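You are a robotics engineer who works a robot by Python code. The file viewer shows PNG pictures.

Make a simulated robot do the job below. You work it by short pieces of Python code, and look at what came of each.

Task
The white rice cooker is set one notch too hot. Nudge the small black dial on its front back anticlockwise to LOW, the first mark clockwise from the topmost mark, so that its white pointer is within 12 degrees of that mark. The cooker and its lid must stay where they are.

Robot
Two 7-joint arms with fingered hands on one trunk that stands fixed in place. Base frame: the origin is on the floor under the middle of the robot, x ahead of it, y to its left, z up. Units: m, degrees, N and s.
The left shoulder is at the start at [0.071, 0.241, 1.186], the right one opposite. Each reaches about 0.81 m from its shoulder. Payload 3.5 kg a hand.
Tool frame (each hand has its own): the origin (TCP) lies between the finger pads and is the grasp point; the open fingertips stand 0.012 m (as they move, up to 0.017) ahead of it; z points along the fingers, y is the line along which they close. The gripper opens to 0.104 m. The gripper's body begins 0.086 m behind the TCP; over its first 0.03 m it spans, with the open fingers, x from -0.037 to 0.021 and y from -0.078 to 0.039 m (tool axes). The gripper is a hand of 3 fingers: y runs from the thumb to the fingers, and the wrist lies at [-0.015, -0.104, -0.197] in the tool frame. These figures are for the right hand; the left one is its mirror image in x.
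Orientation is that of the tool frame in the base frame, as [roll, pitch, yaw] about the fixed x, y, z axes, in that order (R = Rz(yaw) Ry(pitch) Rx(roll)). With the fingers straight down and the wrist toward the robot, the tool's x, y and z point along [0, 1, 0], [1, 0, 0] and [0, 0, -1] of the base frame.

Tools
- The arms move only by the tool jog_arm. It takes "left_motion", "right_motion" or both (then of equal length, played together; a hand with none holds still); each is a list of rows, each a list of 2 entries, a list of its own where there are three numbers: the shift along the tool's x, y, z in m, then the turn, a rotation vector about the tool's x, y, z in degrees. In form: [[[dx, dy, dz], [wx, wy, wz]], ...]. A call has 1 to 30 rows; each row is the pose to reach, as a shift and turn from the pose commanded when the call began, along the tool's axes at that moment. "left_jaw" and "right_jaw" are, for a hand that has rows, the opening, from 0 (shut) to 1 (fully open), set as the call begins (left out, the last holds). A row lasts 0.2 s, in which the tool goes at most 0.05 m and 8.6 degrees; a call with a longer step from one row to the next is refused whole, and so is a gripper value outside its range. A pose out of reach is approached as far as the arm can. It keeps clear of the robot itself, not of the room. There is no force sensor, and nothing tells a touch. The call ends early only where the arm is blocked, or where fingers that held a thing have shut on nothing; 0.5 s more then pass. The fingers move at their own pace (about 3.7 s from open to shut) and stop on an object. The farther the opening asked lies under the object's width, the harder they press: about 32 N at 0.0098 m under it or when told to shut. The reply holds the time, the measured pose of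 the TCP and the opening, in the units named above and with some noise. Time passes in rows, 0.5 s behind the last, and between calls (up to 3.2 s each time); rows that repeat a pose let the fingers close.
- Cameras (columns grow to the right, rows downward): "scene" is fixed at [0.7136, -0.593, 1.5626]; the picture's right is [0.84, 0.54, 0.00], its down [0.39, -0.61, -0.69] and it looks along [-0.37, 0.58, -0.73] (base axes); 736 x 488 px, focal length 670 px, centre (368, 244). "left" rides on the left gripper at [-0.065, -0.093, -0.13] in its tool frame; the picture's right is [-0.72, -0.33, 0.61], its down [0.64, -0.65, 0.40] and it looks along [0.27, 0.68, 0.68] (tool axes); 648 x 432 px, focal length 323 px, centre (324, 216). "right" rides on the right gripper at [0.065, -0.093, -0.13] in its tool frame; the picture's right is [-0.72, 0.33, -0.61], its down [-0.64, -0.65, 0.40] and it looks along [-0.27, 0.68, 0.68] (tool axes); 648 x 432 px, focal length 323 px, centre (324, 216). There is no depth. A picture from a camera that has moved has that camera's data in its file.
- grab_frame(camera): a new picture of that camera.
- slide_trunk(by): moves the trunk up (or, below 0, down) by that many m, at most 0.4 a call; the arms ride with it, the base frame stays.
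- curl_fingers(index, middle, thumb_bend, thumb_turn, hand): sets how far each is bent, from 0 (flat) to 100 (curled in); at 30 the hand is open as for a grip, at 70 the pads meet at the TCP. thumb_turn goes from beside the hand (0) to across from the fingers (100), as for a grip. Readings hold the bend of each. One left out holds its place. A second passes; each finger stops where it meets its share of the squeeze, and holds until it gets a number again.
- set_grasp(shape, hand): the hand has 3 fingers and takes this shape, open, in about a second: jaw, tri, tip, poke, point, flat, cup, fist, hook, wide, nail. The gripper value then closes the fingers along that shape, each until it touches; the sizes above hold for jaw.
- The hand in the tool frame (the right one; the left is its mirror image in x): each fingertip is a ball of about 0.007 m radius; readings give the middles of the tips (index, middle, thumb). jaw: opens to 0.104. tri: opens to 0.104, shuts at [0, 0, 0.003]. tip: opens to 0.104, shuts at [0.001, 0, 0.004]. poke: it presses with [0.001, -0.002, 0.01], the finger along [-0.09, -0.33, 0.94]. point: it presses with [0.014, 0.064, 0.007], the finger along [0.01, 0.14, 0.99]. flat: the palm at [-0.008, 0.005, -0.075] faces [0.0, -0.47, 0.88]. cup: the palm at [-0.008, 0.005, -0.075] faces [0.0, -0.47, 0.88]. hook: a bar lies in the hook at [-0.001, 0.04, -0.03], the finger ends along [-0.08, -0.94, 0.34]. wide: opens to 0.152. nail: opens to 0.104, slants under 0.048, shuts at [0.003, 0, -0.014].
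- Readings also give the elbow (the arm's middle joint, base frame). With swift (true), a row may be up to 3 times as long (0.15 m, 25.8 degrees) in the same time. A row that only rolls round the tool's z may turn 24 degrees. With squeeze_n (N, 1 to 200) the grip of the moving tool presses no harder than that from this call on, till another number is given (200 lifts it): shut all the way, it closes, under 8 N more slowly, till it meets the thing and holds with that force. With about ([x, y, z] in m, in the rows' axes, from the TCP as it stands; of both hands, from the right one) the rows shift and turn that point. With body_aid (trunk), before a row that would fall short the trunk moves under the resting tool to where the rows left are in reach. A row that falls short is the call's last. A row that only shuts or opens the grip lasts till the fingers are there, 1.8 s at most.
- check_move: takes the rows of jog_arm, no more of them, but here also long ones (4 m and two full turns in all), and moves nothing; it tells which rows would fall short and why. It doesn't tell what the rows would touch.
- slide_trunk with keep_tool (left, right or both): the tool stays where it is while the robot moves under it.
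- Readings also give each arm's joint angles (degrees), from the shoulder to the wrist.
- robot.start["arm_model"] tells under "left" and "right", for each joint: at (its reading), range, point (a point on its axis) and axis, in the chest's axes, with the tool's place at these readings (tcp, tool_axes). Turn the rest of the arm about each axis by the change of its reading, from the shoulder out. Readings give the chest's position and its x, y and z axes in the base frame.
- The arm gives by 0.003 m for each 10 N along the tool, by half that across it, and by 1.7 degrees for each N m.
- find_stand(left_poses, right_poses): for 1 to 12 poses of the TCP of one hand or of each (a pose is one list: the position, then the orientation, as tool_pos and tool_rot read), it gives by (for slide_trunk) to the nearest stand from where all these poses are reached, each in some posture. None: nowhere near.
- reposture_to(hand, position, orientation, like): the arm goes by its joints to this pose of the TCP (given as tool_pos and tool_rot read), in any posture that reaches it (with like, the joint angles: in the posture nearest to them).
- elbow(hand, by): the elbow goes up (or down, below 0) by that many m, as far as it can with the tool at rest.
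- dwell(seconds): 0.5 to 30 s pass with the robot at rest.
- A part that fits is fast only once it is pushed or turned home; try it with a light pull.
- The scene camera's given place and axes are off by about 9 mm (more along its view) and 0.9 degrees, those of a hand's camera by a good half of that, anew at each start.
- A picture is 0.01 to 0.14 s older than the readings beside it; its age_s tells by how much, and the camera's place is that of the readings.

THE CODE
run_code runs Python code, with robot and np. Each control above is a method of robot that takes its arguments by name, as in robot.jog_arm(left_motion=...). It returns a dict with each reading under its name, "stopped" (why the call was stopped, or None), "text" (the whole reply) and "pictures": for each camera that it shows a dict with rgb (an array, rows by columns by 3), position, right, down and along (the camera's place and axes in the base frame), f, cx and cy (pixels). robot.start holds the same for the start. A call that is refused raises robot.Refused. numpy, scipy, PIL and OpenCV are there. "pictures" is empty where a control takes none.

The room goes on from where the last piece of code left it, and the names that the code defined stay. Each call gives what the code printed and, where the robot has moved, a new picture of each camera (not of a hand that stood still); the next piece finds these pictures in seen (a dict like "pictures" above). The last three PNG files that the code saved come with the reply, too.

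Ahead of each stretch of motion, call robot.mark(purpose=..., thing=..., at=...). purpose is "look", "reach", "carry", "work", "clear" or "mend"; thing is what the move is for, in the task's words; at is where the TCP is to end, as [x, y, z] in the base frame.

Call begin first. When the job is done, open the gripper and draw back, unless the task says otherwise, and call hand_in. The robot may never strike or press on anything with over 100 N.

Request:
begin()

```text
The code runs in /workdir/runs/start0.
time: 0.0
left_tool_pos: [0.5669, 0.0314, 1.1824]
left_tool_rot: [-180.0, 0.0, 90.0]
left_finger_gap: 0.1034
left_shape: jaw
left_bend: [30.0, 30.0, 30.0, 97.0]
left_fingertips: [[-0.0061, 0.0583, 0.003], [0.0111, 0.0588, 0.0042], [0.0002, -0.0596, 0.0018]]
left_joint angles: [95.1, 2.4, -44.4, 81.3, 37.8, -115.2, 49.1]
left_elbow: [0.3761, 0.2333, 1.192]
right_tool_pos: [0.3506, -0.3581, 1.1451]
right_tool_rot: [-180.0, 0.0, 90.0]
right_finger_gap: 0.1035
right_shape: jaw
right_bend: [30.0, 30.0, 30.0, 97.0]
right_fingertips: [[0.0056, 0.0576, 0.0027], [-0.0111, 0.0588, 0.0036], [-0.0004, -0.0589, 0.0018]]
right_joint angles: [46.3, 121.4, -13.7, 136.3, 105.3, -59.8, 38.0]
right_elbow: [-0.0033, -0.5048, 1.3244]
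trunk travel left (down, up): [-0.283, 0.471]
chest position: [0.0504, 0.0002, 1.189]
chest axes: [[0.99, -0.0004, -0.1412], [0.0004, 1.0, 0.0], [0.1412, -0.0001, 0.99]]
at 0 s; pictures: scene, right, left
```

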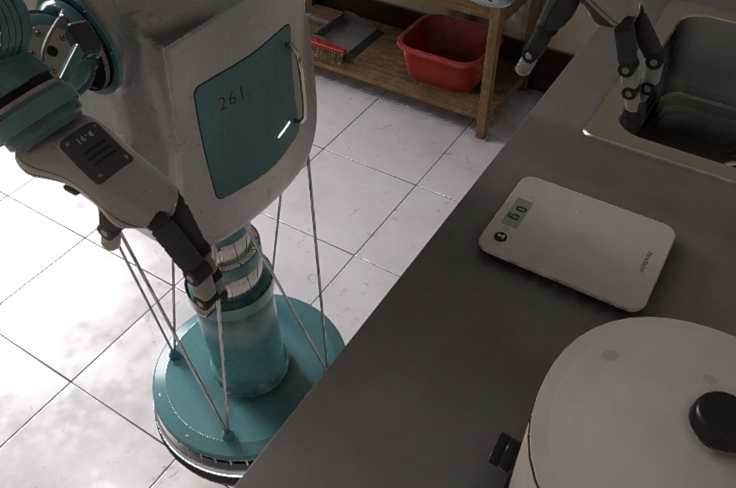

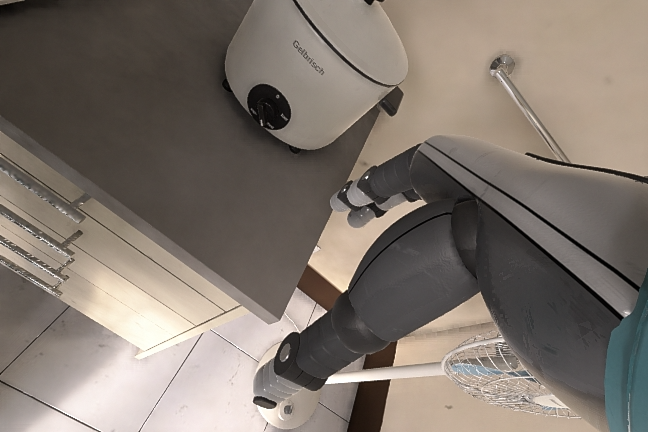

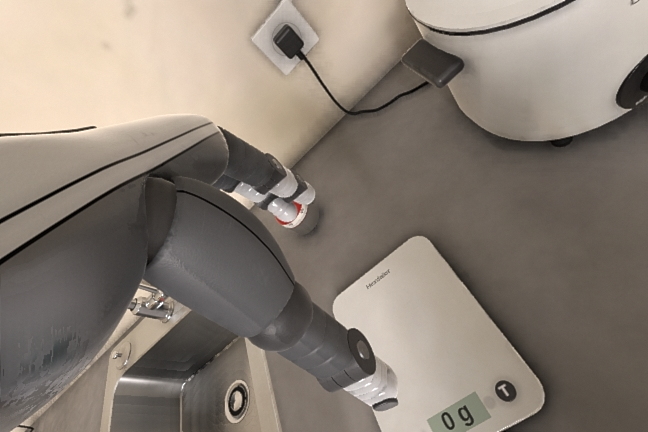

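```python
from PIL import Image
import json
P=robot.start['pictures']
for k,v in P.items():
    print(k,{a:(np.round(b,4).tolist() if a!='rgb' else b.shape) for a,b in v.items()})
def crop(p,box,s,name,gain=1.0):
    im=Image.fromarray(np.clip(255*(np.asarray(p['rgb'])/255.)**(1/gain),0,255).astype(np.uint8)).crop(box)
    im=im.resize((im.width*s,im.height*s),Image.BICUBIC); im.save(name)
crop(P['right'],(230,65,310,145),11,'a.png',1.6)
crop(P['scene'],(460,400,560,488),10,'b.png',1.6)
crop(P['left'],(568,30,648,130),8,'c.png',1.6)
print(robot.start.keys()); print(robot.start['arm_model'])
```

```text
scene {'position': [0.7136, -0.593, 1.5626], 'right': [0.8406, 0.5416, 0.0], 'down': [0.3934, -0.6105, -0.6874], 'along': [-0.3723, 0.5778, -0.7263], 'f': 670.4, 'cx': 368.0, 'cy': 244.0, 'age_s': 0.092, 'rgb': (488, 736, 3)}
right {'position': [0.2573, -0.2942, 1.2757], 'right': [0.3246, -0.7198, 0.6136], 'down': [-0.6533, -0.6398, -0.4048], 'along': [0.684, -0.2695, -0.6779], 'f': 323.0, 'cx': 324.0, 'cy': 216.0, 'age_s': 0.023, 'rgb': (432, 648, 3)}
left {'position': [0.4734, -0.0346, 1.3137], 'right': [-0.3278, -0.7187, -0.6132], 'down': [-0.6533, 0.6412, -0.4023], 'along': [0.6824, 0.2688, -0.6798], 'f': 323.0, 'cx': 324.0, 'cy': 216.0, 'age_s': 0.037, 'rgb': (432, 648, 3)}
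dict_keys(['stopped', 'text', 'time', 'left_tool_pos', 'left_tool_rot', 'left_finger_gap', 'left_shape', 'left_bend', 'left_fingertips', 'left_joint angles', 'left_elbow', 'right_tool_pos', 'right_tool_rot', 'right_finger_gap', 'right_shape', 'right_bend', 'right_fingertips', 'right_joint angles', 'right_elbow', 'trunk travel left (down, up)', 'chest position', 'chest axes', 'pictures', 'arm_model'])
{'left': {'at': [95.1, 2.42, -44.38, 81.29, 37.84, -115.17, 49.11], 'range': [[-66.0, 170.0], [-23.0, 147.0], [-147.0, 147.0], [2.0, 144.0], [-164.0, 164.0], [-115.0, 115.0], [-172.0, 172.0]], 'point': [[0.02, 0.1735, 0.0], [0.02, 0.2405, 0.0], [0.11, 0.2443, 0.008], [0.3192, 0.2332, 0.0473], [0.358, 0.1765, 0.1109], [0.3801, 0.0469, 0.2471], [0.4191, 0.0469, 0.2083]], 'axis': [[0.0, -1.0, 0.0], [-0.089, 0.0, 0.996], [-0.9951, -0.0423, -0.0889], [0.0923, -0.7141, -0.6939], [-0.1169, 0.6843, -0.7197], [-0.5337, -0.6545, -0.5356], [-0.7083, 0.0, 0.7059]], 'slides': [False, False, False, False, False, False, False], 'tcp': [0.5113, 0.0318, 0.0666], 'tool_axes': [[0.0001, 1.0, 0.0001], [0.99, -0.0001, 0.1409], [0.1409, 0.0001, -0.99]]}, 'right': {'at': [46.25, 121.4, -13.69, 136.26, 105.29, -59.84, 37.96], 'range': [[-66.0, 170.0], [-23.0, 147.0], [-147.0, 147.0], [2.0, 144.0], [-164.0, 164.0], [-115.0, 115.0], [-172.0, 172.0]], 'point': [[0.02, -0.1735, 0.0], [0.02, -0.2405, 0.0], [-0.014, -0.3178, 0.0326], [-0.07, -0.5015, 0.1248], [0.0141, -0.4737, 0.1551], [0.1726, -0.3731, 0.1794], [0.2116, -0.3731, 0.1406]], 'axis': [[0.0, -1.0, 0.0], [-0.6915, 0.0, -0.7224], [-0.3763, -0.8536, 0.3602], [-0.4355, 0.5061, 0.7444], [0.8373, 0.5315, 0.1285], [0.4338, -0.7887, 0.4357], [0.7085, -0.0002, -0.7057]], 'slides': [False, False, False, False, False, False, False], 'tcp': [0.3038, -0.358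, -0.0011], 'tool_axes': [[0.0004, 1.0, 0.0002], [0.99, -0.0004, 0.1411], [0.1411, 0.0001, -0.99]]}}
at 0 s; pictures: a.png, b.png, c.png
```

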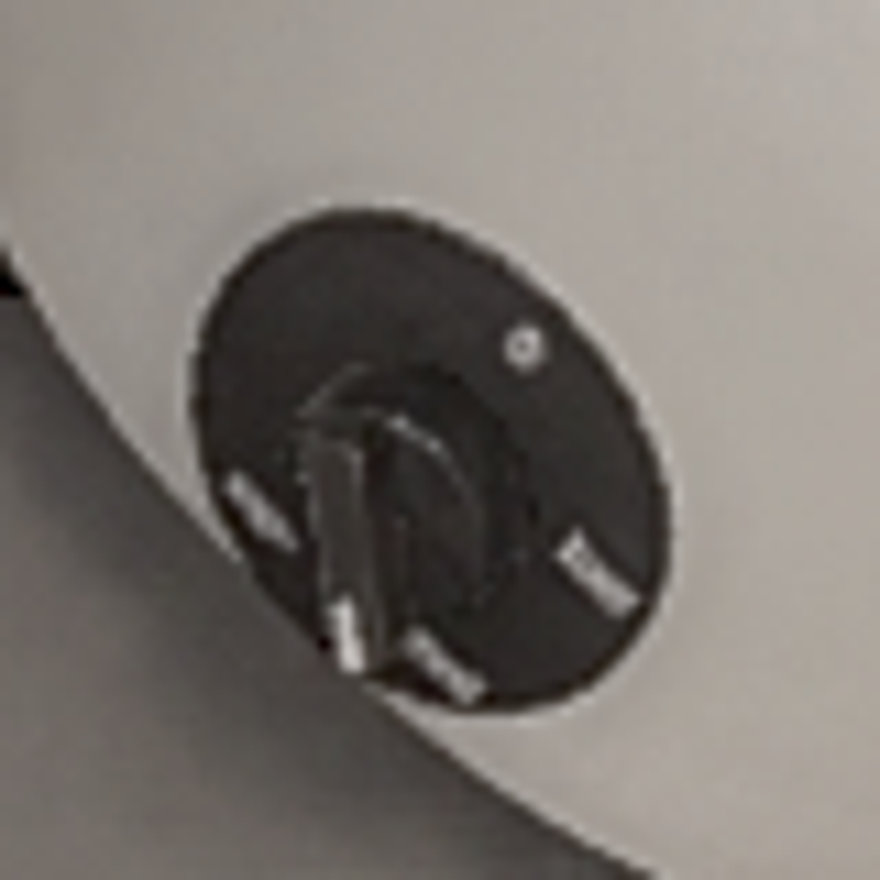

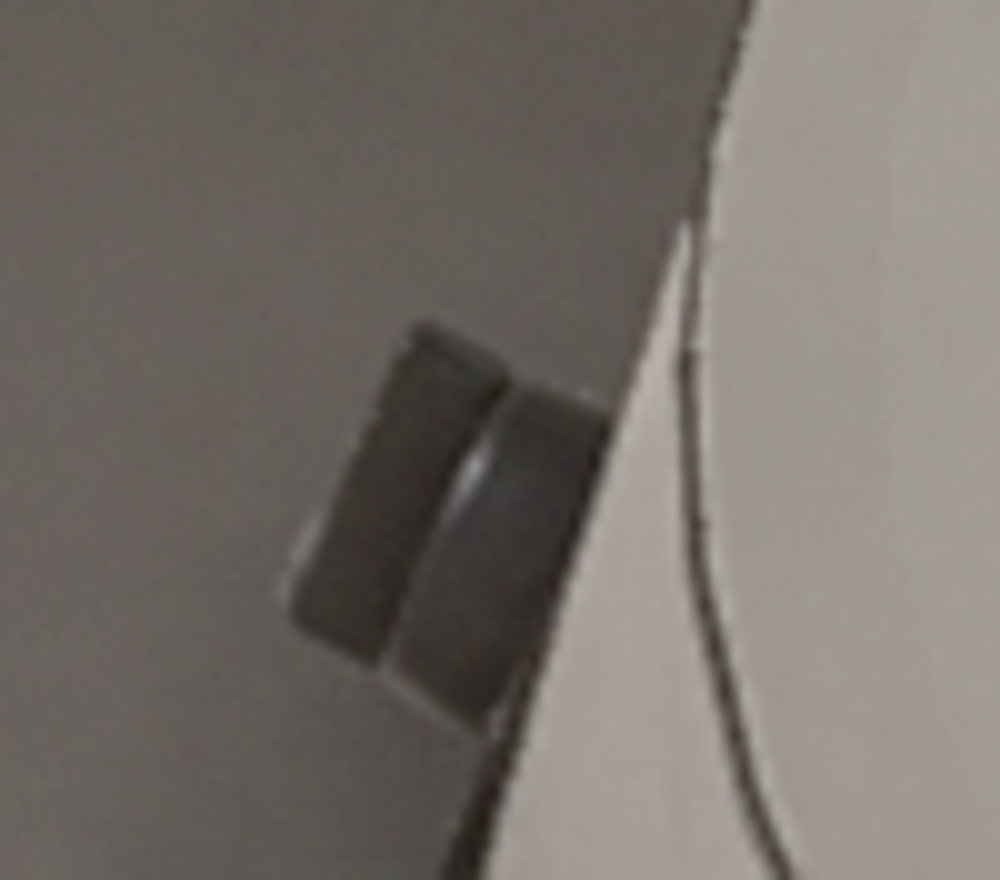

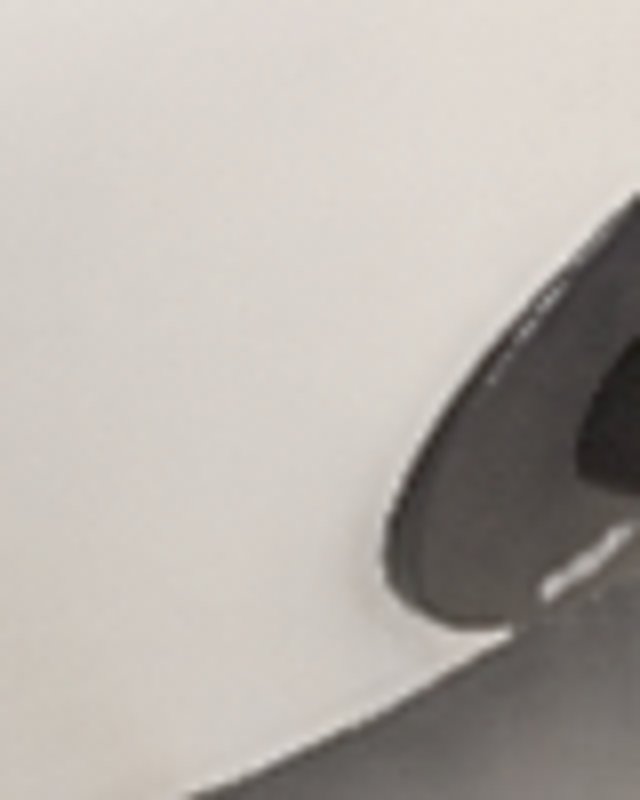

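```python
def ray(p,u,v):
    d=np.array(p['along'])+np.array(p['right'])*(u-p['cx'])/p['f']+np.array(p['down'])*(v-p['cy'])/p['f']
    return np.array(p['position']),d/np.linalg.norm(d)
def tri(*rs):
    A=np.zeros((3,3));b=np.zeros(3)
    for o,d in rs:
        M=np.eye(3)-np.outer(d,d);A+=M;b+=M@o
    x=np.linalg.solve(A,b)
    return x,[np.linalg.norm(np.cross(x-o,d)) for o,d in rs]
def proj(p,X):
    d=np.asarray(X)-np.array(p['position'])
    z=d@np.array(p['along'])
    return np.stack([p['cx']+p['f']*(d@np.array(p['right']))/z,p['cy']+p['f']*(d@np.array(p['down']))/z],-1)
np.set_printoptions(precision=4,suppress=True)
print('ptr',tri(ray(P['right'],262,125.8),ray(P['scene'],488.5,459.3)))
print('tail',tri(ray(P['right'],260.5,105),ray(P['scene'],501.5,432.7)))
print('lidknob', tri(ray(P['right'],374,-3),ray(P['scene'],718,420)))
# scale
print('T',tri(ray(P['left'],505,391),ray(P['scene'],501,237)))
print('lcd',tri(ray(P['left'],459,418),ray(P['scene'],517,213)))
print('logo',tri(ray(P['left'],378,279),ray(P['scene'],645,262)))
fr=[robot.grab_frame(camera='right')['pictures']['right'] for i in range(8)]
avg=dict(fr[0]); avg['rgb']=np.mean([f['rgb'] for f in fr],0)
crop(avg,(200,0,420,170),5,'a.png',1.5)
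crop(avg,(230,65,310,145),11,'b.png',1.8)
print([f['position'] for f in fr])
```

```text
ptr (array([ 0.6519, -0.2738,  0.9385]), [np.float64(0.0033017581862714762), np.float64(0.003301758186271501)])
tail (array([ 0.6532, -0.2544,  0.9641]), [np.float64(0.0039007542005694874), np.float64(0.0039007542005694558)])
lidknob (array([ 0.7926, -0.268 ,  1.1373]), [np.float64(0.002789708189714389), np.float64(0.002789708189714474)])
T (array([0.5218, 0.0357, 0.9081]), [np.float64(0.0012176329101982212), np.float64(0.001217632910198259)])
lcd (array([0.5208, 0.0923, 0.907 ]), [np.float64(0.0006530132183550452), np.float64(0.000653013218354847)])
logo (array([0.7023, 0.0903, 0.9165]), [np.float64(0.0019407504260138405), np.float64(0.0019407504260137733)])
[array([ 0.2573, -0.2942,  1.2757]), array([ 0.2573, -0.2942,  1.2757]), array([ 0.2573, -0.2942,  1.2757]), array([ 0.2573, -0.2942,  1.2757]), array([ 0.2573, -0.2942,  1.2757]), array([ 0.2573, -0.2942,  1.2757]), array([ 0.2573, -0.2942,  1.2757]), array([ 0.2573, -0.2942,  1.2757])]
at 0 s; pictures: a.png, b.png
```

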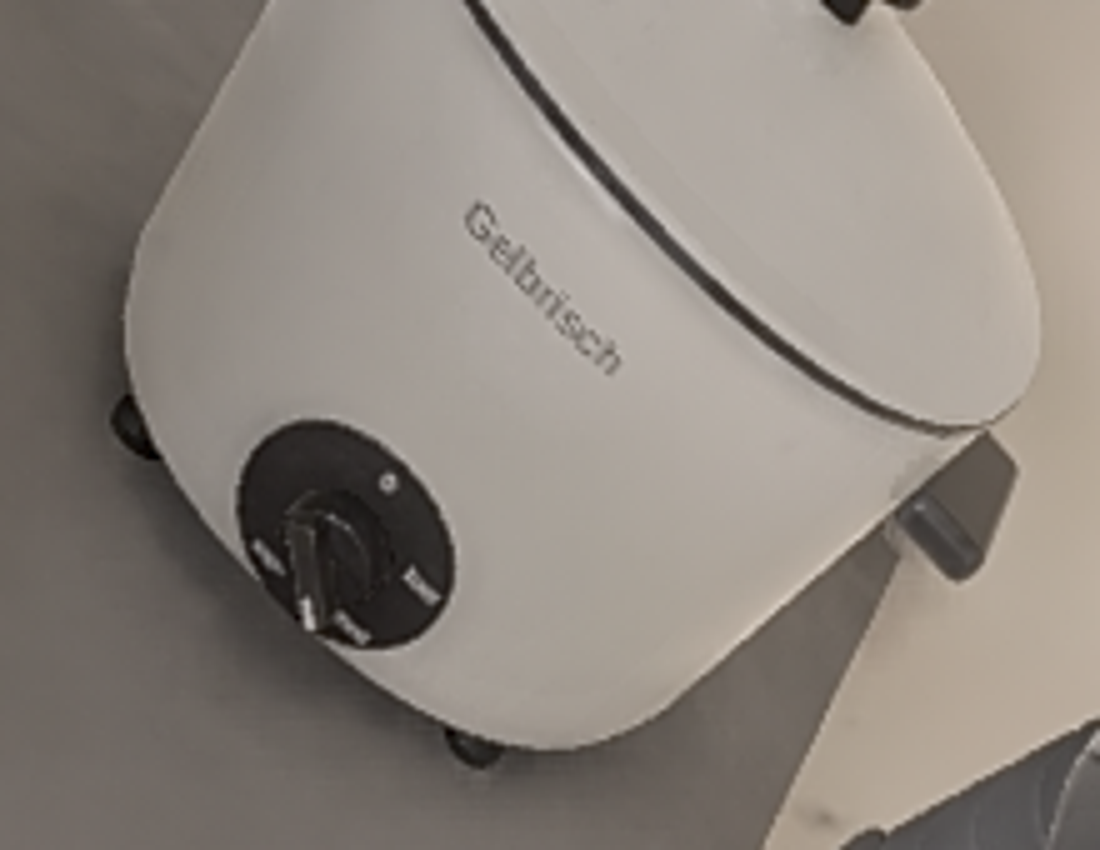

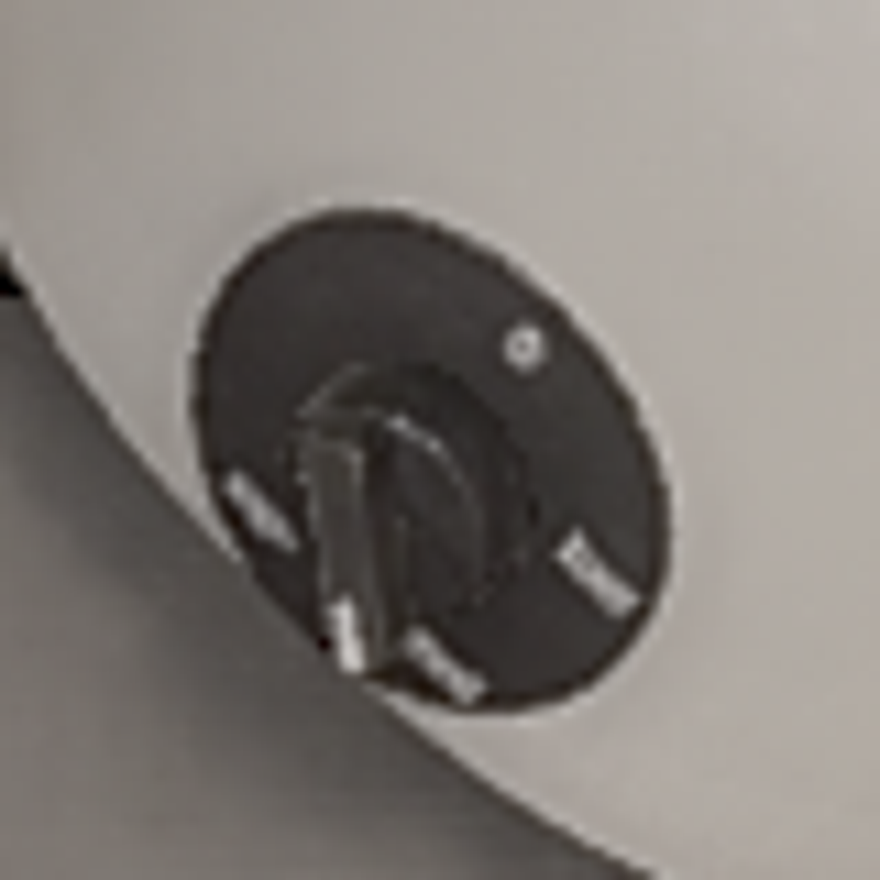

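```python
import cv2
from scipy.spatial.transform import Rotation as Rot
from scipy.optimize import least_squares
def rect(p,C,yaw=0,half=0.05,n=900,gain=1.8):
    a=np.radians(yaw); r=np.array([np.sin(a),-np.cos(a),0]); up=np.array([0,0,1.])
    g=np.linspace(-half,half,n); U,V=np.meshgrid(g,-g)
    X=np.asarray(C)+U[...,None]*r+V[...,None]*up
    uv=proj(p,X).astype(np.float32)-0.5
    im=cv2.remap(np.asarray(p['rgb']).astype(np.float32),uv[...,0],uv[...,1],cv2.INTER_CUBIC)
    return np.clip(255*(np.clip(im,0,255)/255)**(1/gain),0,255).astype(np.uint8)
def onplane(p,u,v,C,n):
    o,d=ray(p,u,v); return o+d*((np.asarray(C)-o)@n)/(d@n)
# plate outline
def outline(p,c,rmax,thr=None,N=72,rmin=0):
    g=np.asarray(p['rgb']).astype(np.float32).mean(2)
    pts=[]
    for a in np.linspace(0,2*np.pi,N,endpoint=False):
        rr=np.arange(rmin,rmax,0.1)
        u=(c[0]+rr*np.cos(a)-.5).astype(np.float32); v=(c[1]+rr*np.sin(a)-.5).astype(np.float32)
        s=cv2.remap(g,u[None],v[None],cv2.INTER_LINEAR)[0]
        d=s[14:]-s[:-14]; i=np.argmax(d)
        pts.append((u[i+7]+.5,v[i+7]+.5,d[i],np.degrees(a)))
    return np.array(pts)
o=outline(avg,(269.3,107),29,rmin=15)
o=o[(o[:,3]<70)|(o[:,3]>175)]
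def res(x):
    a=np.radians(x[3]); n=np.array([np.cos(a),np.sin(a),0]); C=np.array([0.675,x[0],x[1]])
    return [np.linalg.norm(onplane(avg,u,v,C,n)-C)-x[2] for u,v in o[:,:2]]
s=least_squares(res,[-.264,.95,.04,0],loss='soft_l1',f_scale=0.0003,x_scale=[.01,.01,.01,10]); print(s.x,np.std(s.fun))
C0=np.array([0.675,*s.x[:2]])
Image.fromarray(rect(avg,C0,s.x[3])).save('a.png')
for nm,(u,v) in dict(zero=(524,346),low=(597,574),med=(447,668),high=(260,512)).items():
    X=onplane(avg,230+u/11,65+v/11,C0,np.array([1,0,0.]))-C0
    print(nm,X,np.degrees(np.arctan2(-X[1],X[2])),np.linalg.norm(X))
sc=[robot.grab_frame(camera='scene')['pictures']['scene'] for i in range(6)]
savg=dict(sc[0]); savg['rgb']=np.mean([f['rgb'] for f in sc],0)
crop(savg,(470,415,540,488),14,'b.png',2.2)
crop(savg,(460,290,736,488),4,'c.png',1.6)
```

```text
[-0.2611  0.9558  0.0363 -0.0314] 0.0004489399734830011
zero [0.     0.0004 0.0272] -0.8829301949615277 0.02716169353181066
low [ 0.     -0.0258  0.0083] 72.15291642974402 0.02712545549293764
med [ 0.     -0.0186 -0.0224] 140.22707386501835 0.029112905028861658
high [ 0.      0.0146 -0.0249] -149.64456741496764 0.02887555076451398
at 0 s; pictures: a.png, b.png, c.png
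```

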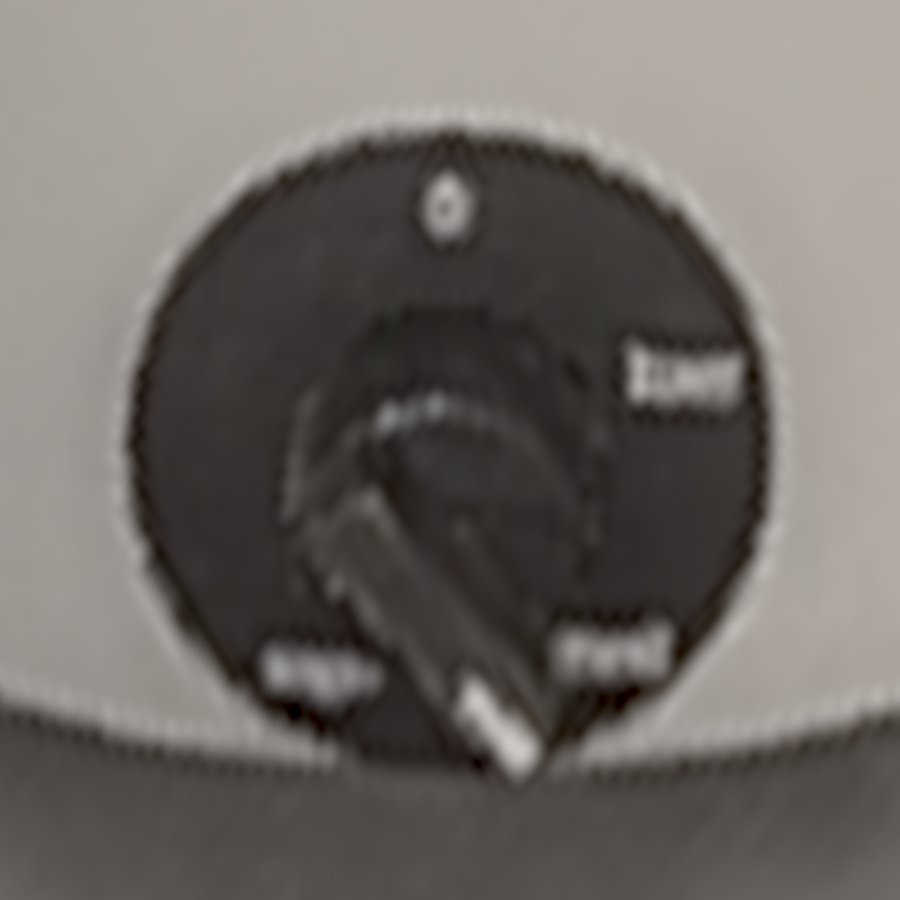

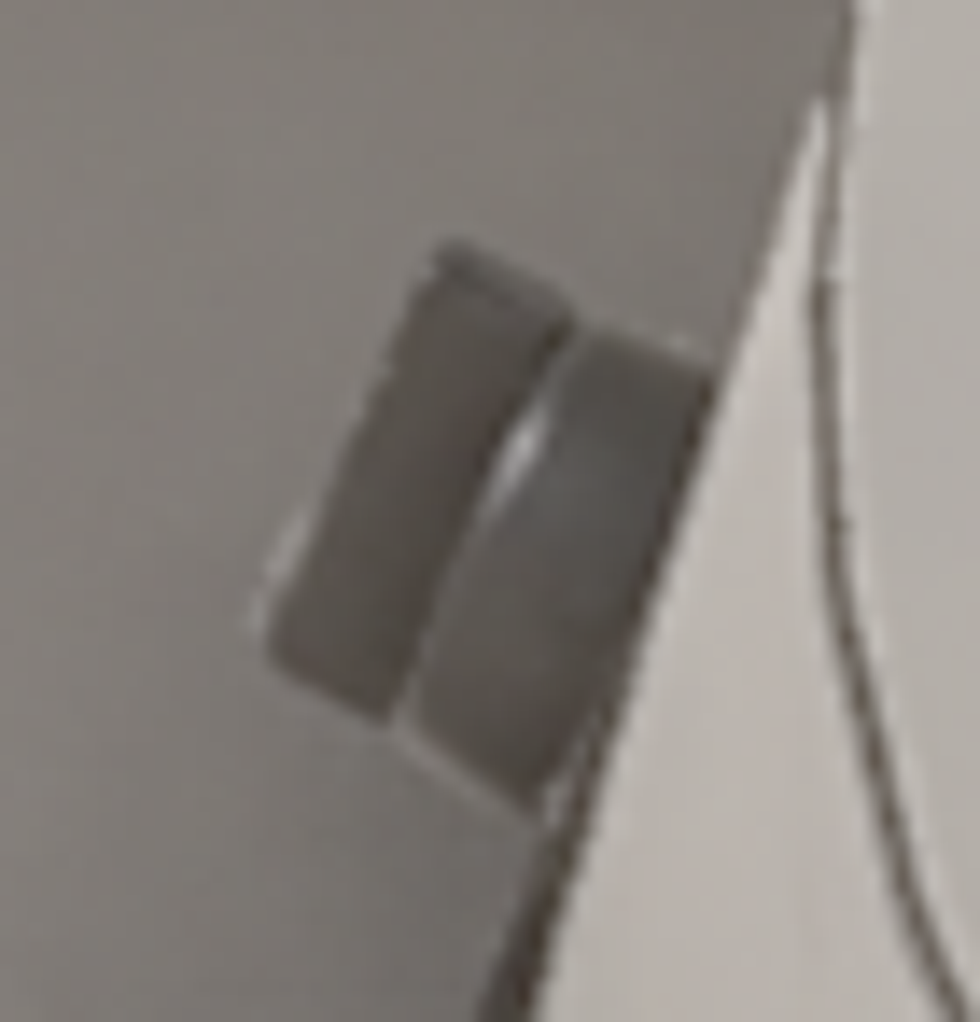

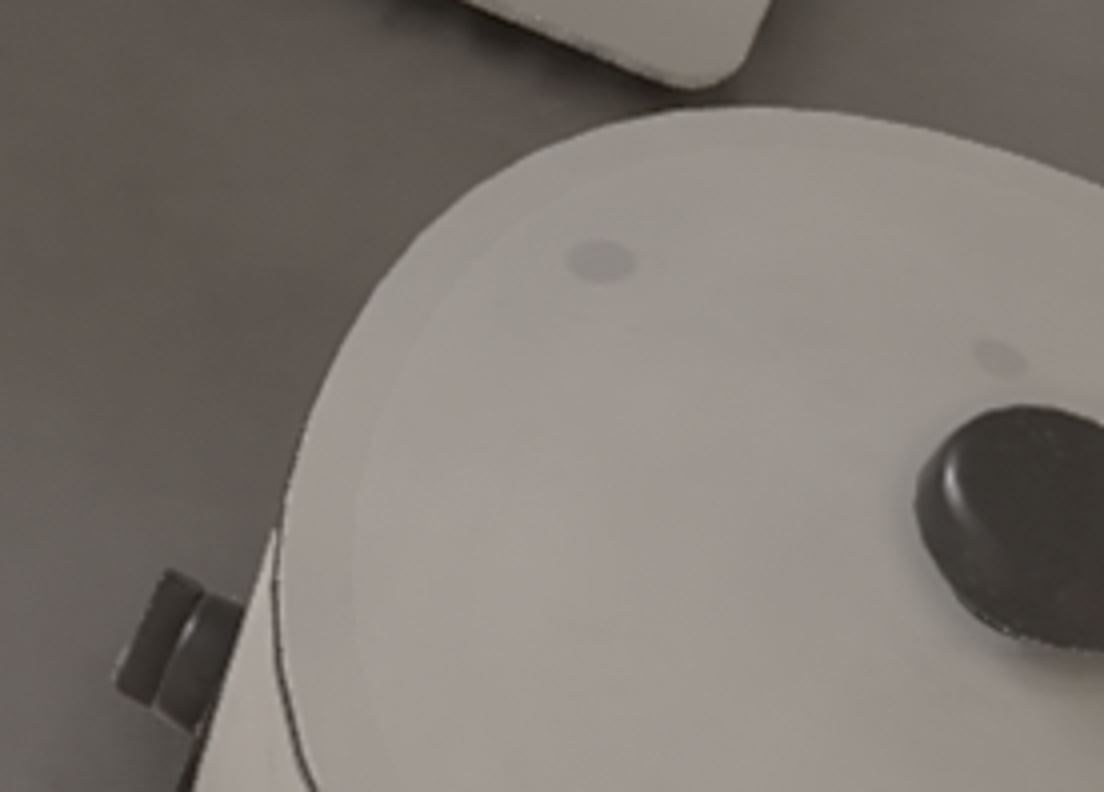

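```python
# counter edge: planes from scene and right cameras
def plane(p,a,b):
    o,d1=ray(p,*a);_,d2=ray(p,*b);n=np.cross(d1,d2);return n/np.linalg.norm(n),o
n1,o1=plane(P['scene'],(236,486),(575,58))
for uv in [(2,116),(140,213),(278,319)]:
    print('edge',onplane(avg,*uv,o1,n1))
print('foot',tri(ray(avg,226.5,86),ray(P['left'],562,143)))
crop(avg,(0,90,340,370),3,'a.png',1.3)
AM=robot.start['arm_model']['right']
def fk(q,st):
    R=np.eye(3);t=np.zeros(3);pts=[]
    for i in range(7):
        a=np.array(AM['axis'][i]);a/=np.linalg.norm(a);p=np.array(AM['point'][i])
        pts.append(R@p+t)
        Ri=Rot.from_rotvec(a*np.radians(q[i]-AM['at'][i])).as_matrix()
        t=R@(p-Ri@p)+t;R=R@Ri
    Cx=np.array(st['chest axes']).T;cp=np.array(st['chest position'])
    return Cx@(R@np.array(AM['tcp'])+t)+cp, Cx@R@np.array(AM['tool_axes']).T, np.array(pts)@Cx.T+cp
print(fk(AM['at'],robot.start))
def Rtool(th,yaw=0,tilt=0):
    t=np.radians(th); z=np.array([1,0,0.]); y=np.array([0,-np.sin(t),np.cos(t)])
    return Rot.from_euler('z',yaw,degrees=True).as_matrix()@Rot.from_euler('y',tilt,degrees=True).as_matrix()@np.stack([np.cross(y,z),y,z],1)
def cur(st): return np.array(st['right_tool_pos']),Rot.from_euler('xyz',st['right_tool_rot'],degrees=True).as_matrix()
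def row(p0,R0,p,R): return [(R0.T@(p-p0)).tolist(),Rot.from_matrix(R0.T@R).as_rotvec(degrees=True).tolist()]
p0,R0=cur(robot.start)
for th in (232,180,170):
    rows=[row(p0,R0,np.array([0.56,-.262,1.0]),Rtool(th)),row(p0,R0,np.array([0.655,-.262,.955]),Rtool(th)),row(p0,R0,np.array([0.655,-.262,.955]),Rtool(th-70))]
    print(th,np.linalg.norm(rows[0][1]),robot.check_move(right_motion=rows)['text'])
```

```text
edge [ 0.4409 -0.0834  0.8958]
edge [ 0.4431 -0.2403  0.8992]
edge [ 0.4415 -0.4533  0.8922]
foot (array([ 0.6977, -0.1889,  0.9143]), [np.float64(0.001716831362265691), np.float64(0.0017168313622655535)])
(array([ 0.3509, -0.3579,  1.145 ]), array([[ 0.0008,  1.    , -0.0001],
       [ 1.    , -0.0008,  0.0001],
       [ 0.0001, -0.0001, -1.    ]]), array([[ 0.0701, -0.1733,  1.1862],
       [ 0.0701, -0.2403,  1.1862],
       [ 0.041 , -0.3176,  1.2233],
       [-0.0015, -0.5013,  1.3224],
       [ 0.0861, -0.4735,  1.3406],
       [ 0.2465, -0.373 ,  1.3422],
       [ 0.2796, -0.373 ,  1.2983]]))
232 143.88452685687542 right hand would fall short: row 1, 3 (row 1: joint 4 at its end (1 is at the shoulder); short by 0.213 m and 113.0 degrees; another posture of the arm reaches the last pose; with body_aid the robot looks for a place from which the rows are in reach)
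right fingertips at the last pose, as now bent (base frame): [[0.659, -0.286, 0.902], [0.66, -0.27, 0.896], [0.658, -0.244, 1.011]]
180 180.00000000000003 every row is in reach
right fingertips at the last pose, as now bent (base frame): [[0.659, -0.319, 0.941], [0.66, -0.314, 0.924], [0.658, -0.207, 0.975]]
170 172.9334256107384 every row is in reach
right fingertips at the last pose, as now bent (base frame): [[0.659, -0.32, 0.951], [0.66, -0.318, 0.934], [0.658, -0.204, 0.965]]
at 0 s; pictures: scene, a.png
```

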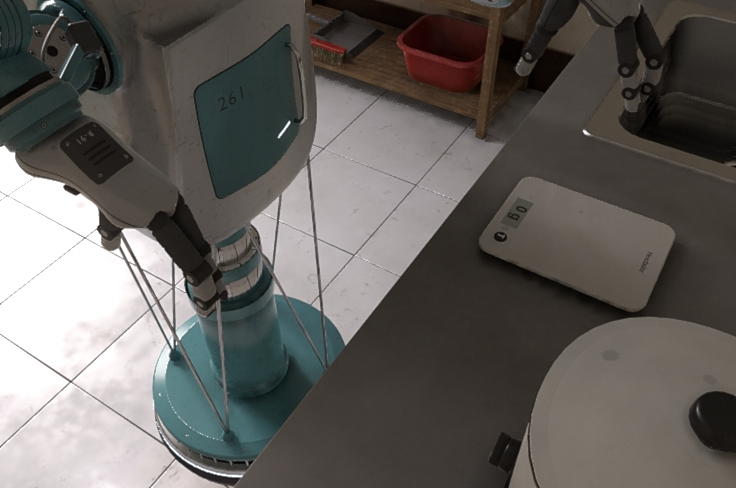

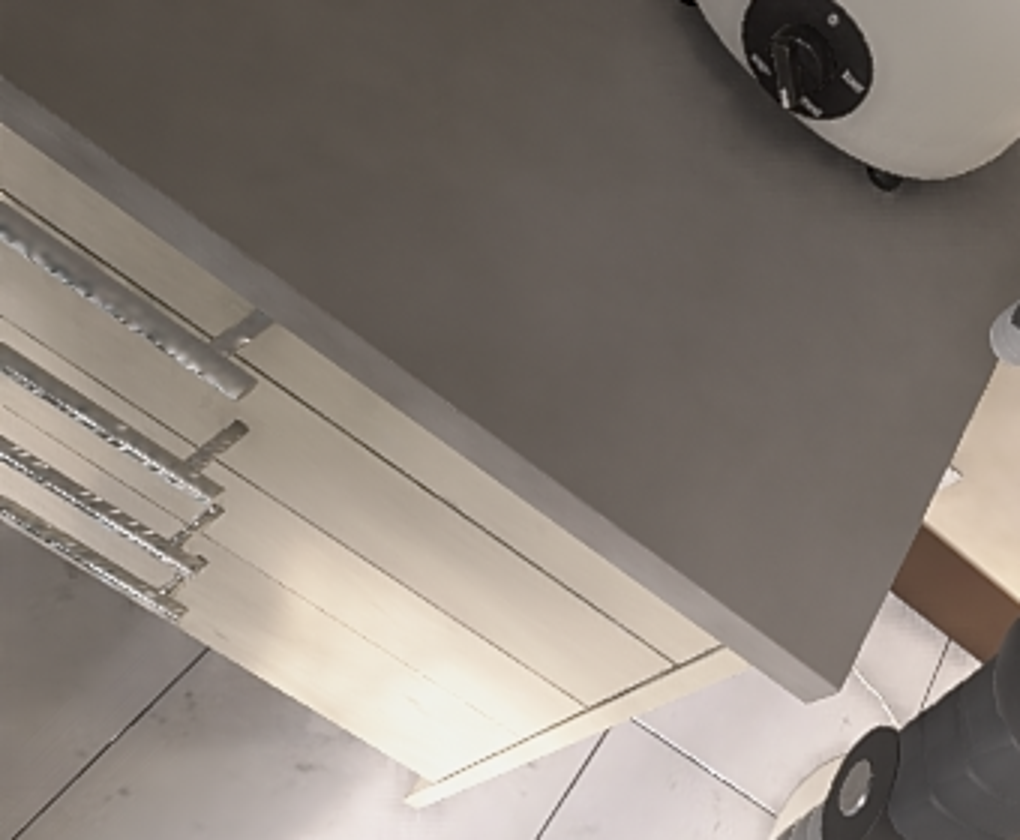

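```python
lo,hi=np.array(AM['range']).T
def ik(p,R,q0,st,w=2e-4):
    def f(q):
        pp,RR,_=fk(q,st)
        return np.r_[(pp-p)*10,Rot.from_matrix(RR@R.T).as_rotvec()*2,(q-q0)*w]
    s=least_squares(f,np.clip(q0,lo+1.01,hi-1.01),bounds=(lo+1,hi-1))
    return s.x,np.linalg.norm(s.fun[:3])/10,np.degrees(np.linalg.norm(s.fun[3:6])/2)
st=robot.start
def longway(Ra,Rb,long):
    v=Rot.from_matrix(Ra.T@Rb).as_rotvec(); a=np.linalg.norm(v)
    return v/a*(a-2*np.pi) if long else v
for th,long in ((232,True),(232,False),(178,False)):
    v=longway(R0,Rtool(th),long); print(th,np.degrees(v),R0@v/np.linalg.norm(v))
    q=np.array(st['right_joint angles']); pg=np.array([0.59,-.262,.985])
    poses=[(p0+(pg-p0)*s,R0@Rot.from_rotvec(v*s).as_matrix()) for s in np.linspace(0,1,21)[1:]]
    poses+=[(np.array([.655,-.262,.955]),Rtool(th-a)) for a in (0,0,17,35,52,70)]
    for i,(p,R) in enumerate(poses):
        q,e1,e2=ik(p,R,q,st)
        if i%2: print(np.round(q),round(e1,3),round(e2,1),'el',fk(q,st)[2][3],'wr',fk(q,st)[2][5])
    print(robot.check_move(right_motion=[row(p0,R0,*x) for x in poses])['text'])
```

```text
232 [ 70.461  144.4665 144.4665] [ 0.6685  0.326  -0.6685]
[ 34. 120.  -9. 129. 110. -59.  52.] 0.0 0.0 el [ 0.0324 -0.5048  1.3291] wr [ 0.2877 -0.3901  1.331 ]
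[ 24. 118.  -7. 123. 116. -57.  64.] 0.0 0.0 el [ 0.0605 -0.5092  1.3254] wr [ 0.322  -0.4107  1.3106]
[ 15. 115.  -5. 118. 122. -53.  75.] 0.0 0.0 el [ 0.0827 -0.5147  1.314 ] wr [ 0.3477 -0.4306  1.282 ]
[  8. 112.  -4. 114. 129. -49.  87.] 0.0 0.0 el [ 0.0996 -0.5204  1.2979] wr [ 0.3644 -0.4457  1.2467]
[ -0. 109.  -2. 112. 136. -42.  98.] 0.0 0.0 el [ 0.1129 -0.5251  1.2802] wr [ 0.3733 -0.4526  1.2075]
[-10. 107.   2. 112. 144. -33. 108.] 0.0 0.0 el [ 0.1256 -0.5279  1.2638] wr [ 0.3764 -0.4489  1.1678]
[-23. 106.  10. 113. 154. -21. 115.] 0.0 0.0 el [ 0.1409 -0.5282  1.2485] wr [ 0.3766 -0.4338  1.1307]
[-43. 105.  27. 115. 163.  -9. 124.] 0.0 0.0 el [ 0.1574 -0.5279  1.2243] wr [ 0.3773 -0.408   1.0994]
[-65. 107.  48. 116. 155.   4. 151.] 0.0 0.0 el [ 0.1793 -0.5226  1.1992] wr [ 0.3818 -0.3739  1.0759]
[-65. 116.  45. 116. 159.  20. 171.] 0.003 1.7 el [ 0.2208 -0.502   1.2108] wr [ 0.3929 -0.3323  1.0696]
[-65. 127.  43. 102. 163.  14. 171.] 0.022 8.2 el [ 0.2638 -0.4703  1.2232] wr [ 0.4507 -0.3303  1.0689]
[-57. 146.  22. 101. 163.  29. 169.] 0.006 4.5 el [ 0.3134 -0.4003  1.27  ] wr [ 0.4552 -0.2995  1.0508]
[-62. 146.  20. 101. 163.  43. 137.] 0.024 19.7 el [ 0.3195 -0.4009  1.2478] wr [ 0.4384 -0.3061  1.0128]
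every row is in reach
right fingertips at the last pose, as now bent (base frame): [[0.659, -0.286, 0.902], [0.66, -0.27, 0.896], [0.658, -0.244, 1.011]]
232 [-46.9113 -96.1824 -96.1824] [-0.6685 -0.326   0.6685]
[ 38. 119.  -9. 140.  93. -55.  37.] 0.0 0.0 el [ 0.023  -0.5053  1.3252] wr [ 0.2556 -0.3498  1.3185]
[ 28. 118.  -3. 143.  78. -52.  36.] 0.001 0.2 el [ 0.0507 -0.5078  1.3271] wr [ 0.2649 -0.3311  1.2922]
[ 15. 116.   4. 143.  65. -50.  33.] 0.005 1.6 el [ 0.0834 -0.5107  1.3222] wr [ 0.2808 -0.32    1.2677]
[ -0. 111.  14. 143.  51. -52.  26.] 0.008 2.1 el [ 0.1146 -0.5196  1.295 ] wr [ 0.2929 -0.3115  1.238 ]
[-19. 106.  26. 143.  37. -52.  18.] 0.006 1.4 el [ 0.1373 -0.5263  1.2603] wr [ 0.2999 -0.3058  1.2031]
[-31. 108.  29. 142.  19. -49.  15.] 0.0 0.0 el [ 0.1551 -0.5236  1.252 ] wr [ 0.3042 -0.3025  1.167 ]
[-39. 111.  29. 138.   5. -43.  13.] 0.0 0.0 el [ 0.1752 -0.517   1.251 ] wr [ 0.3206 -0.3069  1.1366]
[-46. 114.  30. 132.  -9. -37.  10.] 0.0 0.0 el [ 0.1949 -0.5098  1.246 ] wr [ 0.3407 -0.3146  1.1083]
[-53. 117.  33. 124. -22. -30.   9.] 0.0 0.0 el [ 0.2135 -0.5023  1.2372] wr [ 0.3648 -0.3243  1.083 ]
[-61. 119.  37. 115. -36. -23.   9.] 0.0 0.0 el [ 0.2302 -0.4948  1.2236] wr [ 0.3928 -0.335   1.0612]
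[-65. 135.  32.  97. -57. -26.  41.] 0.0 0.0 el [ 0.2909 -0.4436  1.2278] wr [ 0.4578 -0.335   1.0312]
[-58. 146.  27. 102.   1. -30. -28.] 0.0 0.0 el [ 0.3153 -0.3984  1.2679] wr [ 0.4578 -0.2781  1.0592]
[-65. 146.  40. 103.  26. -54. -82.] 0.007 1.9 el [ 0.3255 -0.3938  1.2408] wr [ 0.4548 -0.226   1.0579]
right hand would fall short: row 6, 7, 8, 9, 10, 11, 25, 26 (row 6: joint 4 at its end (1 is at the shoulder); short by 0.015 m and 7.0 degrees; another posture of the arm reaches the last pose; with body_aid the robot looks for a place from which the rows are in reach)
right fingertips at the last pose, as now bent (base frame): [[0.659, -0.286, 0.902], [0.66, -0.27, 0.896], [0.658, -0.244, 1.011]]
178 [ -2.204  126.2696 126.2696] [ 0.7071 -0.0123 -0.7071]
[ 42. 120. -16. 135. 102. -54.  55.] 0.0 0.0 el [ 0.0125 -0.506   1.32  ] wr [ 0.2639 -0.3829  1.3204]
[ 38. 118. -19. 135.  97. -49.  74.] 0.0 0.0 el [ 0.0269 -0.5117  1.3137] wr [ 0.2777 -0.389   1.2945]
[ 35. 114. -20. 135.  89. -45.  95.] 0.0 0.0 el [ 0.0431 -0.52    1.2994] wr [ 0.2887 -0.39    1.2657]
[ 32. 107. -21. 135.  77. -45. 119.] 0.0 0.0 el [ 0.0621 -0.5317  1.2687] wr [ 0.298  -0.3849  1.2352]
[ 31.  97. -22. 136.  64. -49. 142.] 0.0 0.0 el [ 0.0836 -0.5409  1.2218] wr [ 0.3071 -0.3733  1.2043]
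[ 31.  86. -23. 136.  53. -56. 162.] 0.0 0.0 el [ 0.1075 -0.5402  1.1646] wr [ 0.3174 -0.3553  1.1745]
[ 23.  65. -13. 134.  42. -70. 171.] 0.0 0.0 el [ 0.1316 -0.5108  1.0644] wr [ 0.3302 -0.3318  1.1471]
[ 22.  38.  -6. 132.  28. -83. 171.] 0.0 0.0 el [ 0.1535 -0.424   0.9601] wr [ 0.3466 -0.3041  1.1233]
[ 22.  15.  -2. 127.  12. -87. 171.] 0.0 0.0 el [ 0.1695 -0.3183  0.9108] wr [ 0.3674 -0.2739  1.1037]
[ 25.  -7.   5. 121.  -4. -84. 171.] 0.0 0.0 el [ 0.183  -0.2085  0.9068] wr [ 0.3927 -0.2432  1.0888]
[ 32.  -6.   6. 103.  -4. -72. 171.] 0.0 0.0 el [ 0.2157 -0.2098  0.9223] wr [ 0.4578 -0.2432  1.0588]
[ 29.  -2.  -8.  99. -30. -67. 168.] 0.0 0.0 el [ 0.2051 -0.2259  0.9153] wr [ 0.4577 -0.1871  1.0292]
[ 29.   4. -20.  90. -56. -63. 168.] 0.0 0.0 el [ 0.2012 -0.2527  0.9133] wr [ 0.4577 -0.1581  0.9729]
every row is in reach
right fingertips at the last pose, as now bent (base frame): [[0.659, -0.319, 0.943], [0.66, -0.315, 0.926], [0.658, -0.206, 0.973]]
at 0 s; pictures: scene
```

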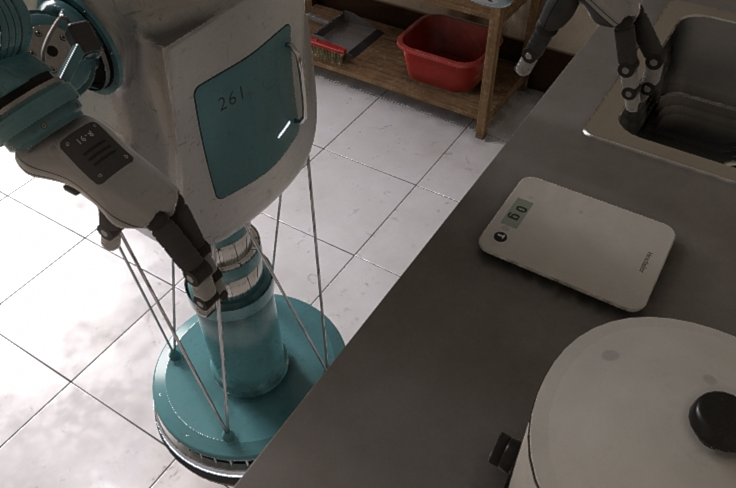

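```python
rng=np.random.default_rng(0)
G=np.array([.657,-.262,.955]); q00=np.array(st['right_joint angles'])
sols=[]
for i in range(80):
    q,e1,e2=ik(G,Rtool(232),rng.uniform(lo,hi),st,w=1e-5)
    if e1>1e-3 or e2>.3: continue
    qs=[q];ok=True
    for a in np.arange(7,71,7):
        q,e1,e2=ik(G,Rtool(232-a),q,st); qs.append(q); ok&=(e1<1e-3 and e2<.3)
    qs=np.array(qs)
    if ok: sols.append((np.linalg.norm(qs[0]-q00),np.minimum(qs-lo,hi-qs).min(),qs[0],qs[-1]))
sols.sort(key=lambda s:s[0])
for s_ in sols: print(round(s_[0]),round(s_[1]),np.round(s_[2]),np.round(s_[3]),fk(s_[2],st)[2][3])
```

```text
178 36 [ 74.  59. -87.  96.  23. -10. -67.] [  95.   42. -111.  101.   22.  -64. -101.] [ 0.2366 -0.4827  1.1131]
179 28 [ 76.  59. -90.  96.  17. -10. -59.] [ 100.   40. -119.  101.   23.  -62.  -96.] [ 0.239  -0.4828  1.1191]
179 42 [ 66.  58. -75.  96.  39. -13. -88.] [  80.   45.  -92.  101.   18.  -68. -113.] [ 0.2291 -0.4809  1.0932]
180 23 [ 78.  59. -92.  96.  13. -10. -55.] [ 104.   39. -124.  101.   24.  -61.  -93.] [ 0.2403 -0.4827  1.1224]
184 5 [ 83.  58. -99.  96.  -2.  -9. -38.] [ 115.   30. -142.  101.   27.  -55.  -78.] [ 0.245  -0.4821  1.1339]
188 1 [  86.   58. -103.   96.  -11.  -10.  -27.] [ 117.   27. -146.  101.   27.  -54.  -74.] [ 0.2481 -0.4813  1.1413]
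193 1 [  89.   58. -107.   96.  -19.  -10.  -17.] [ 117.   27. -146.  101.   27.  -54.  -74.] [ 0.251  -0.4803  1.1479]
200 32 [  36.   42.  -28.   96.   58.  -34. -132.] [  50.   36.  -50.  101.    7.  -74. -140.] [ 0.2005 -0.4326  0.9917]
200 1 [  93.   57. -113.   96.  -29.  -11.   -5.] [ 117.   27. -146.  101.   27.  -54.  -74.] [ 0.2556 -0.4782  1.158 ]
201 1 [  93.   57. -113.   96.  -30.  -11.   -4.] [ 117.   27. -146.  101.   27.  -54.  -74.] [ 0.256 -0.478  1.159]
208 1 [  97.   56. -119.   96.  -38.  -13.    7.] [ 117.   27. -146.  101.   27.  -54.  -74.] [ 0.2607 -0.4752  1.1691]
209 26 [  32.   34.  -17.   96.   57.  -42. -140.] [  45.   32.  -42.  101.    4.  -74. -146.] [ 0.1967 -0.4033  0.9643]
217 20 [  30.   27.   -9.   96.   55.  -49. -146.] [  41.   28.  -35.  101.    1.  -75. -152.] [ 0.1963 -0.3735  0.9451]
221 1 [ 104.   53. -129.   96.  -48.  -16.   22.] [ 117.   27. -146.  101.   27.  -54.  -74.] [ 0.27   -0.468   1.1881]
224 1 [ 46. -22.  46.  96.  23. -86. 168.] [ 33. -20.  14. 101. -22. -64. 152.] [ 0.2617 -0.1466  0.971 ]
224 1 [ 46. -22.  46.  96.  23. -86. 168.] [ 33. -20.  14. 101. -22. -64. 152.] [ 0.2617 -0.1466  0.971 ]
224 1 [ 46. -22.  46.  96.  23. -86. 168.] [ 33. -20.  14. 101. -22. -64. 152.] [ 0.2617 -0.1466  0.971 ]
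232 10 [  29.   15.    3.   96.   50.  -59. -156.] [  36.   21.  -25.  101.   -4.  -74. -162.] [ 0.2012 -0.3201  0.925 ]
239 1 [ 114.   46. -146.   96.  -57.  -25.   40.] [ 117.   27. -146.  101.   27.  -54.  -74.] [ 0.2897 -0.4456  1.224 ]
239 1 [ 114.   46. -146.   96.  -57.  -25.   40.] [ 117.   27. -146.  101.   27.  -54.  -74.] [ 0.2897 -0.4456  1.224 ]
258 1 [  33.   -3.   21.   96.   40.  -73. -171.] [  33.   13.  -17.  101.   -8.  -73. -171.] [ 0.2217 -0.2341  0.9239]
259 1 [  44.   50.  -43.   96. -123.   25.   60.] [  78.   45.  -89.  101. -163.   69.   65.] [ 0.2092 -0.4596  1.0302]
260 1 [  40.   47.  -36.   96. -122.   29.   55.] [  78.   45.  -89.  101. -163.   69.   65.] [ 0.2051 -0.4497  1.0137]
260 1 [  47.   52.  -47.   96. -124.   23.   63.] [  78.   45.  -89.  101. -163.   69.   65.] [ 0.2117 -0.4642  1.0391]
260 1 [  48.   52.  -49.   96. -124.   22.   65.] [  78.   45.  -89.  101. -163.   69.   65.] [ 0.2129 -0.4662  1.0435]
261 1 [  37.   44.  -31.   96. -121.   32.   51.] [  78.   45.  -89.  101. -163.   69.   65.] [ 0.2021 -0.4396  1.    ]
261 1 [  36.   43.  -29.   96. -121.   33.   50.] [  78.   45.  -89.  101. -163.   69.   65.] [ 0.2013 -0.4363  0.9959]
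266 1 [  56.   56.  -61.   96. -129.   17.   75.] [  78.   45.  -89.  101. -163.   69.   65.] [ 0.2202 -0.4751  1.0673]
269 1 [  31.   33.  -15.   96. -123.   43.   39.] [  78.   45.  -89.  101. -163.   69.   65.] [ 0.1964 -0.3973  0.9599]
281 1 [  29.   21.   -3.   96. -127.   53.   30.] [  78.   45.  -89.  101. -163.   69.   65.] [ 0.1978 -0.3493  0.934 ]
284 2 [  67.   58.  -77.   96. -143.   12.   96.] [  82.   44.  -95.  101. -162.   68.   69.] [ 0.2306 -0.4814  1.0971]
289 3 [  70.   58.  -81.   96. -148.   11.  101.] [  86.   44. -100.  101. -161.   67.   72.] [ 0.2327 -0.482   1.1029]
294 4 [  71.   58.  -83.   96. -151.   11.  106.] [  90.   44. -105.  101. -160.   66.   74.] [ 0.2343 -0.4824  1.1072]
306 1 [  32.    1.   17.   96. -138.   70.   13.] [  78.   45.  -89.  101. -163.   69.   65.] [ 0.216  -0.253   0.9209]
311 1 [  33.   -2.   20.   96. -140.   72.   10.] [  78.   45.  -89.  101. -163.   69.   65.] [ 0.2205 -0.2379  0.9232]
344 1 [  46.  -22.   46.   96. -157.   86.  -12.] [  78.   45.  -89.  101. -163.   69.   65.] [ 0.2618 -0.1466  0.9711]
344 1 [  46.  -22.   46.   96. -157.   86.  -12.] [  78.   45.  -89.  101. -163.   69.   65.] [ 0.2618 -0.1466  0.9711]
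at 0 s; pictures: none, as the robot has not moved
```

```python
A=np.array([0.565,-.262,0.995])
qA,e1,e2=ik(A,Rtool(232),np.array([55,66,-60,115,45,-20,-95.]),st); print(qA,e1,e2)
camT=np.array([0.065,-0.093,-0.13])
for s_ in np.linspace(0,1,11):
    q=q00+(qA-q00)*s_; p,R,pts=fk(q,st)
    print(round(s_,1),p,'cam',p+R@camT,'fing',p+R@[0.0,.074,0],'z',R[:,2],'el',pts[3])
print(Rot.from_matrix(Rtool(232)).as_euler('xyz',degrees=True))
```

```text
[ 43.4067  70.1424 -50.9984 121.8292  31.6157 -24.0378 -81.2513] 5.561419028425563e-06 0.003557360962767117
0.0 [ 0.3508 -0.3576  1.1451] cam [ 0.2578 -0.2927  1.2751] fing [ 0.4248 -0.3577  1.1452] z [ 0.0007  0.0009 -1.    ] el [-0.0016 -0.5013  1.3224]
0.1 [ 0.3775 -0.3709  1.1313] cam [ 0.2637 -0.3123  1.247 ] fing [ 0.45   -0.3565  1.1357] z [ 0.0815 -0.1026 -0.9914] el [ 0.0144 -0.5146  1.3023]
0.2 [ 0.4046 -0.3815  1.1157] cam [ 0.2727 -0.3323  1.2155] fing [ 0.4726 -0.3532  1.1227] z [ 0.1823 -0.2005 -0.9626] el [ 0.0307 -0.5253  1.2811]
0.3 [ 0.4318 -0.3882  1.099 ] cam [ 0.285  -0.3518  1.1821] fing [ 0.4929 -0.3472  1.1062] z [ 0.2992 -0.2856 -0.9105] el [ 0.0473 -0.5335  1.2589]
0.4 [ 0.4585 -0.3903  1.0818] cam [ 0.3005 -0.3699  1.1482] fing [ 0.5109 -0.3383  1.0868] z [ 0.4272 -0.3502 -0.8336] el [ 0.064  -0.5391  1.2361]
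0.5 [ 0.4842 -0.3866  1.0646] cam [ 0.3192 -0.3852  1.1151] fing [ 0.5265 -0.3259  1.0649] z [ 0.5603 -0.3868 -0.7325] el [ 0.0805 -0.5419  1.2127]
0.6 [ 0.508  -0.3765  1.048 ] cam [ 0.3405 -0.3966  1.0842] fing [ 0.5397 -0.3099  1.0414] z [ 0.691  -0.3889 -0.6094] el [ 0.0967 -0.5421  1.1891]
0.7 [ 0.5292 -0.3591  1.0324] cam [ 0.3639 -0.4025  1.0566] fing [ 0.5504 -0.2899  1.0172] z [ 0.8106 -0.3516 -0.4684] el [ 0.1126 -0.5396  1.1654]
0.8 [ 0.5466 -0.3342  1.0183] cam [ 0.3885 -0.4017  1.0332] fing [ 0.5584 -0.2656  0.9932] z [ 0.9091 -0.2727 -0.3151] el [ 0.1278 -0.5344  1.1418]
0.9 [ 0.5589 -0.3017  1.0058] cam [ 0.4127 -0.3929  1.0146] fing [ 0.5634 -0.2369  0.9703] z [ 0.9757 -0.1535 -0.1565] el [ 0.1424 -0.5267  1.1185]
1.0 [ 0.565 -0.262  0.995] cam [ 0.435  -0.3753  1.001 ] fing [ 0.565  -0.2037  0.9494] z [ 1.      0.0001 -0.    ] el [ 0.1561 -0.5164  1.0959]
[-90.  52. -90.]
at 0 s; pictures: none, as the robot has not moved
```

```python
robot.mark(purpose="reach",thing="small black dial",at=A.tolist())
r=robot.reposture_to(hand='right',position=A.tolist(),orientation=[-90,52,-90],like=qA.tolist())
print(r['text'])
def snap(cam,n=6):
    fr=[robot.grab_frame(camera=cam)['pictures'][cam] for i in range(n)]
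    a=dict(fr[-1]); a['rgb']=np.mean([f['rgb'] for f in fr],0); return a
```

```text
time: 2.8
left_tool_pos: [0.5668, 0.0316, 1.1824]
left_tool_rot: [-180.0, 0.0, 90.0]
left_finger_gap: 0.1034
left_shape: jaw
left_bend: [30.0, 30.0, 30.0, 97.0]
left_fingertips: [[-0.0061, 0.0583, 0.003], [0.0111, 0.0588, 0.0042], [0.0002, -0.0596, 0.0018]]
left_joint angles: [95.0, 2.5, -44.4, 81.3, 37.8, -115.1, 49.1]
left_elbow: [0.3752, 0.2304, 1.1921]
right_tool_pos: [0.5646, -0.2608, 0.9943]
right_tool_rot: [-90.1, 52.0, -90.1]
right_finger_gap: 0.1036
right_shape: jaw
right_bend: [30.0, 30.0, 30.0, 97.0]
right_fingertips: [[0.0056, 0.0576, 0.0027], [-0.0111, 0.0588, 0.0036], [-0.0004, -0.0589, 0.0018]]
right_joint angles: [42.2, 69.8, -49.7, 121.8, 32.1, -24.3, -82.2]
right_elbow: [0.1574, -0.5164, 1.0918]
trunk travel left (down, up): [-0.283, 0.471]
chest position: [0.0503, -0.0003, 1.19]
chest axes: [[0.9901, 0.0, -0.1405], [0.0, 1.0, 0.0], [0.1405, 0.0, 0.9901]]
at 3 s; pictures: scene, right
```

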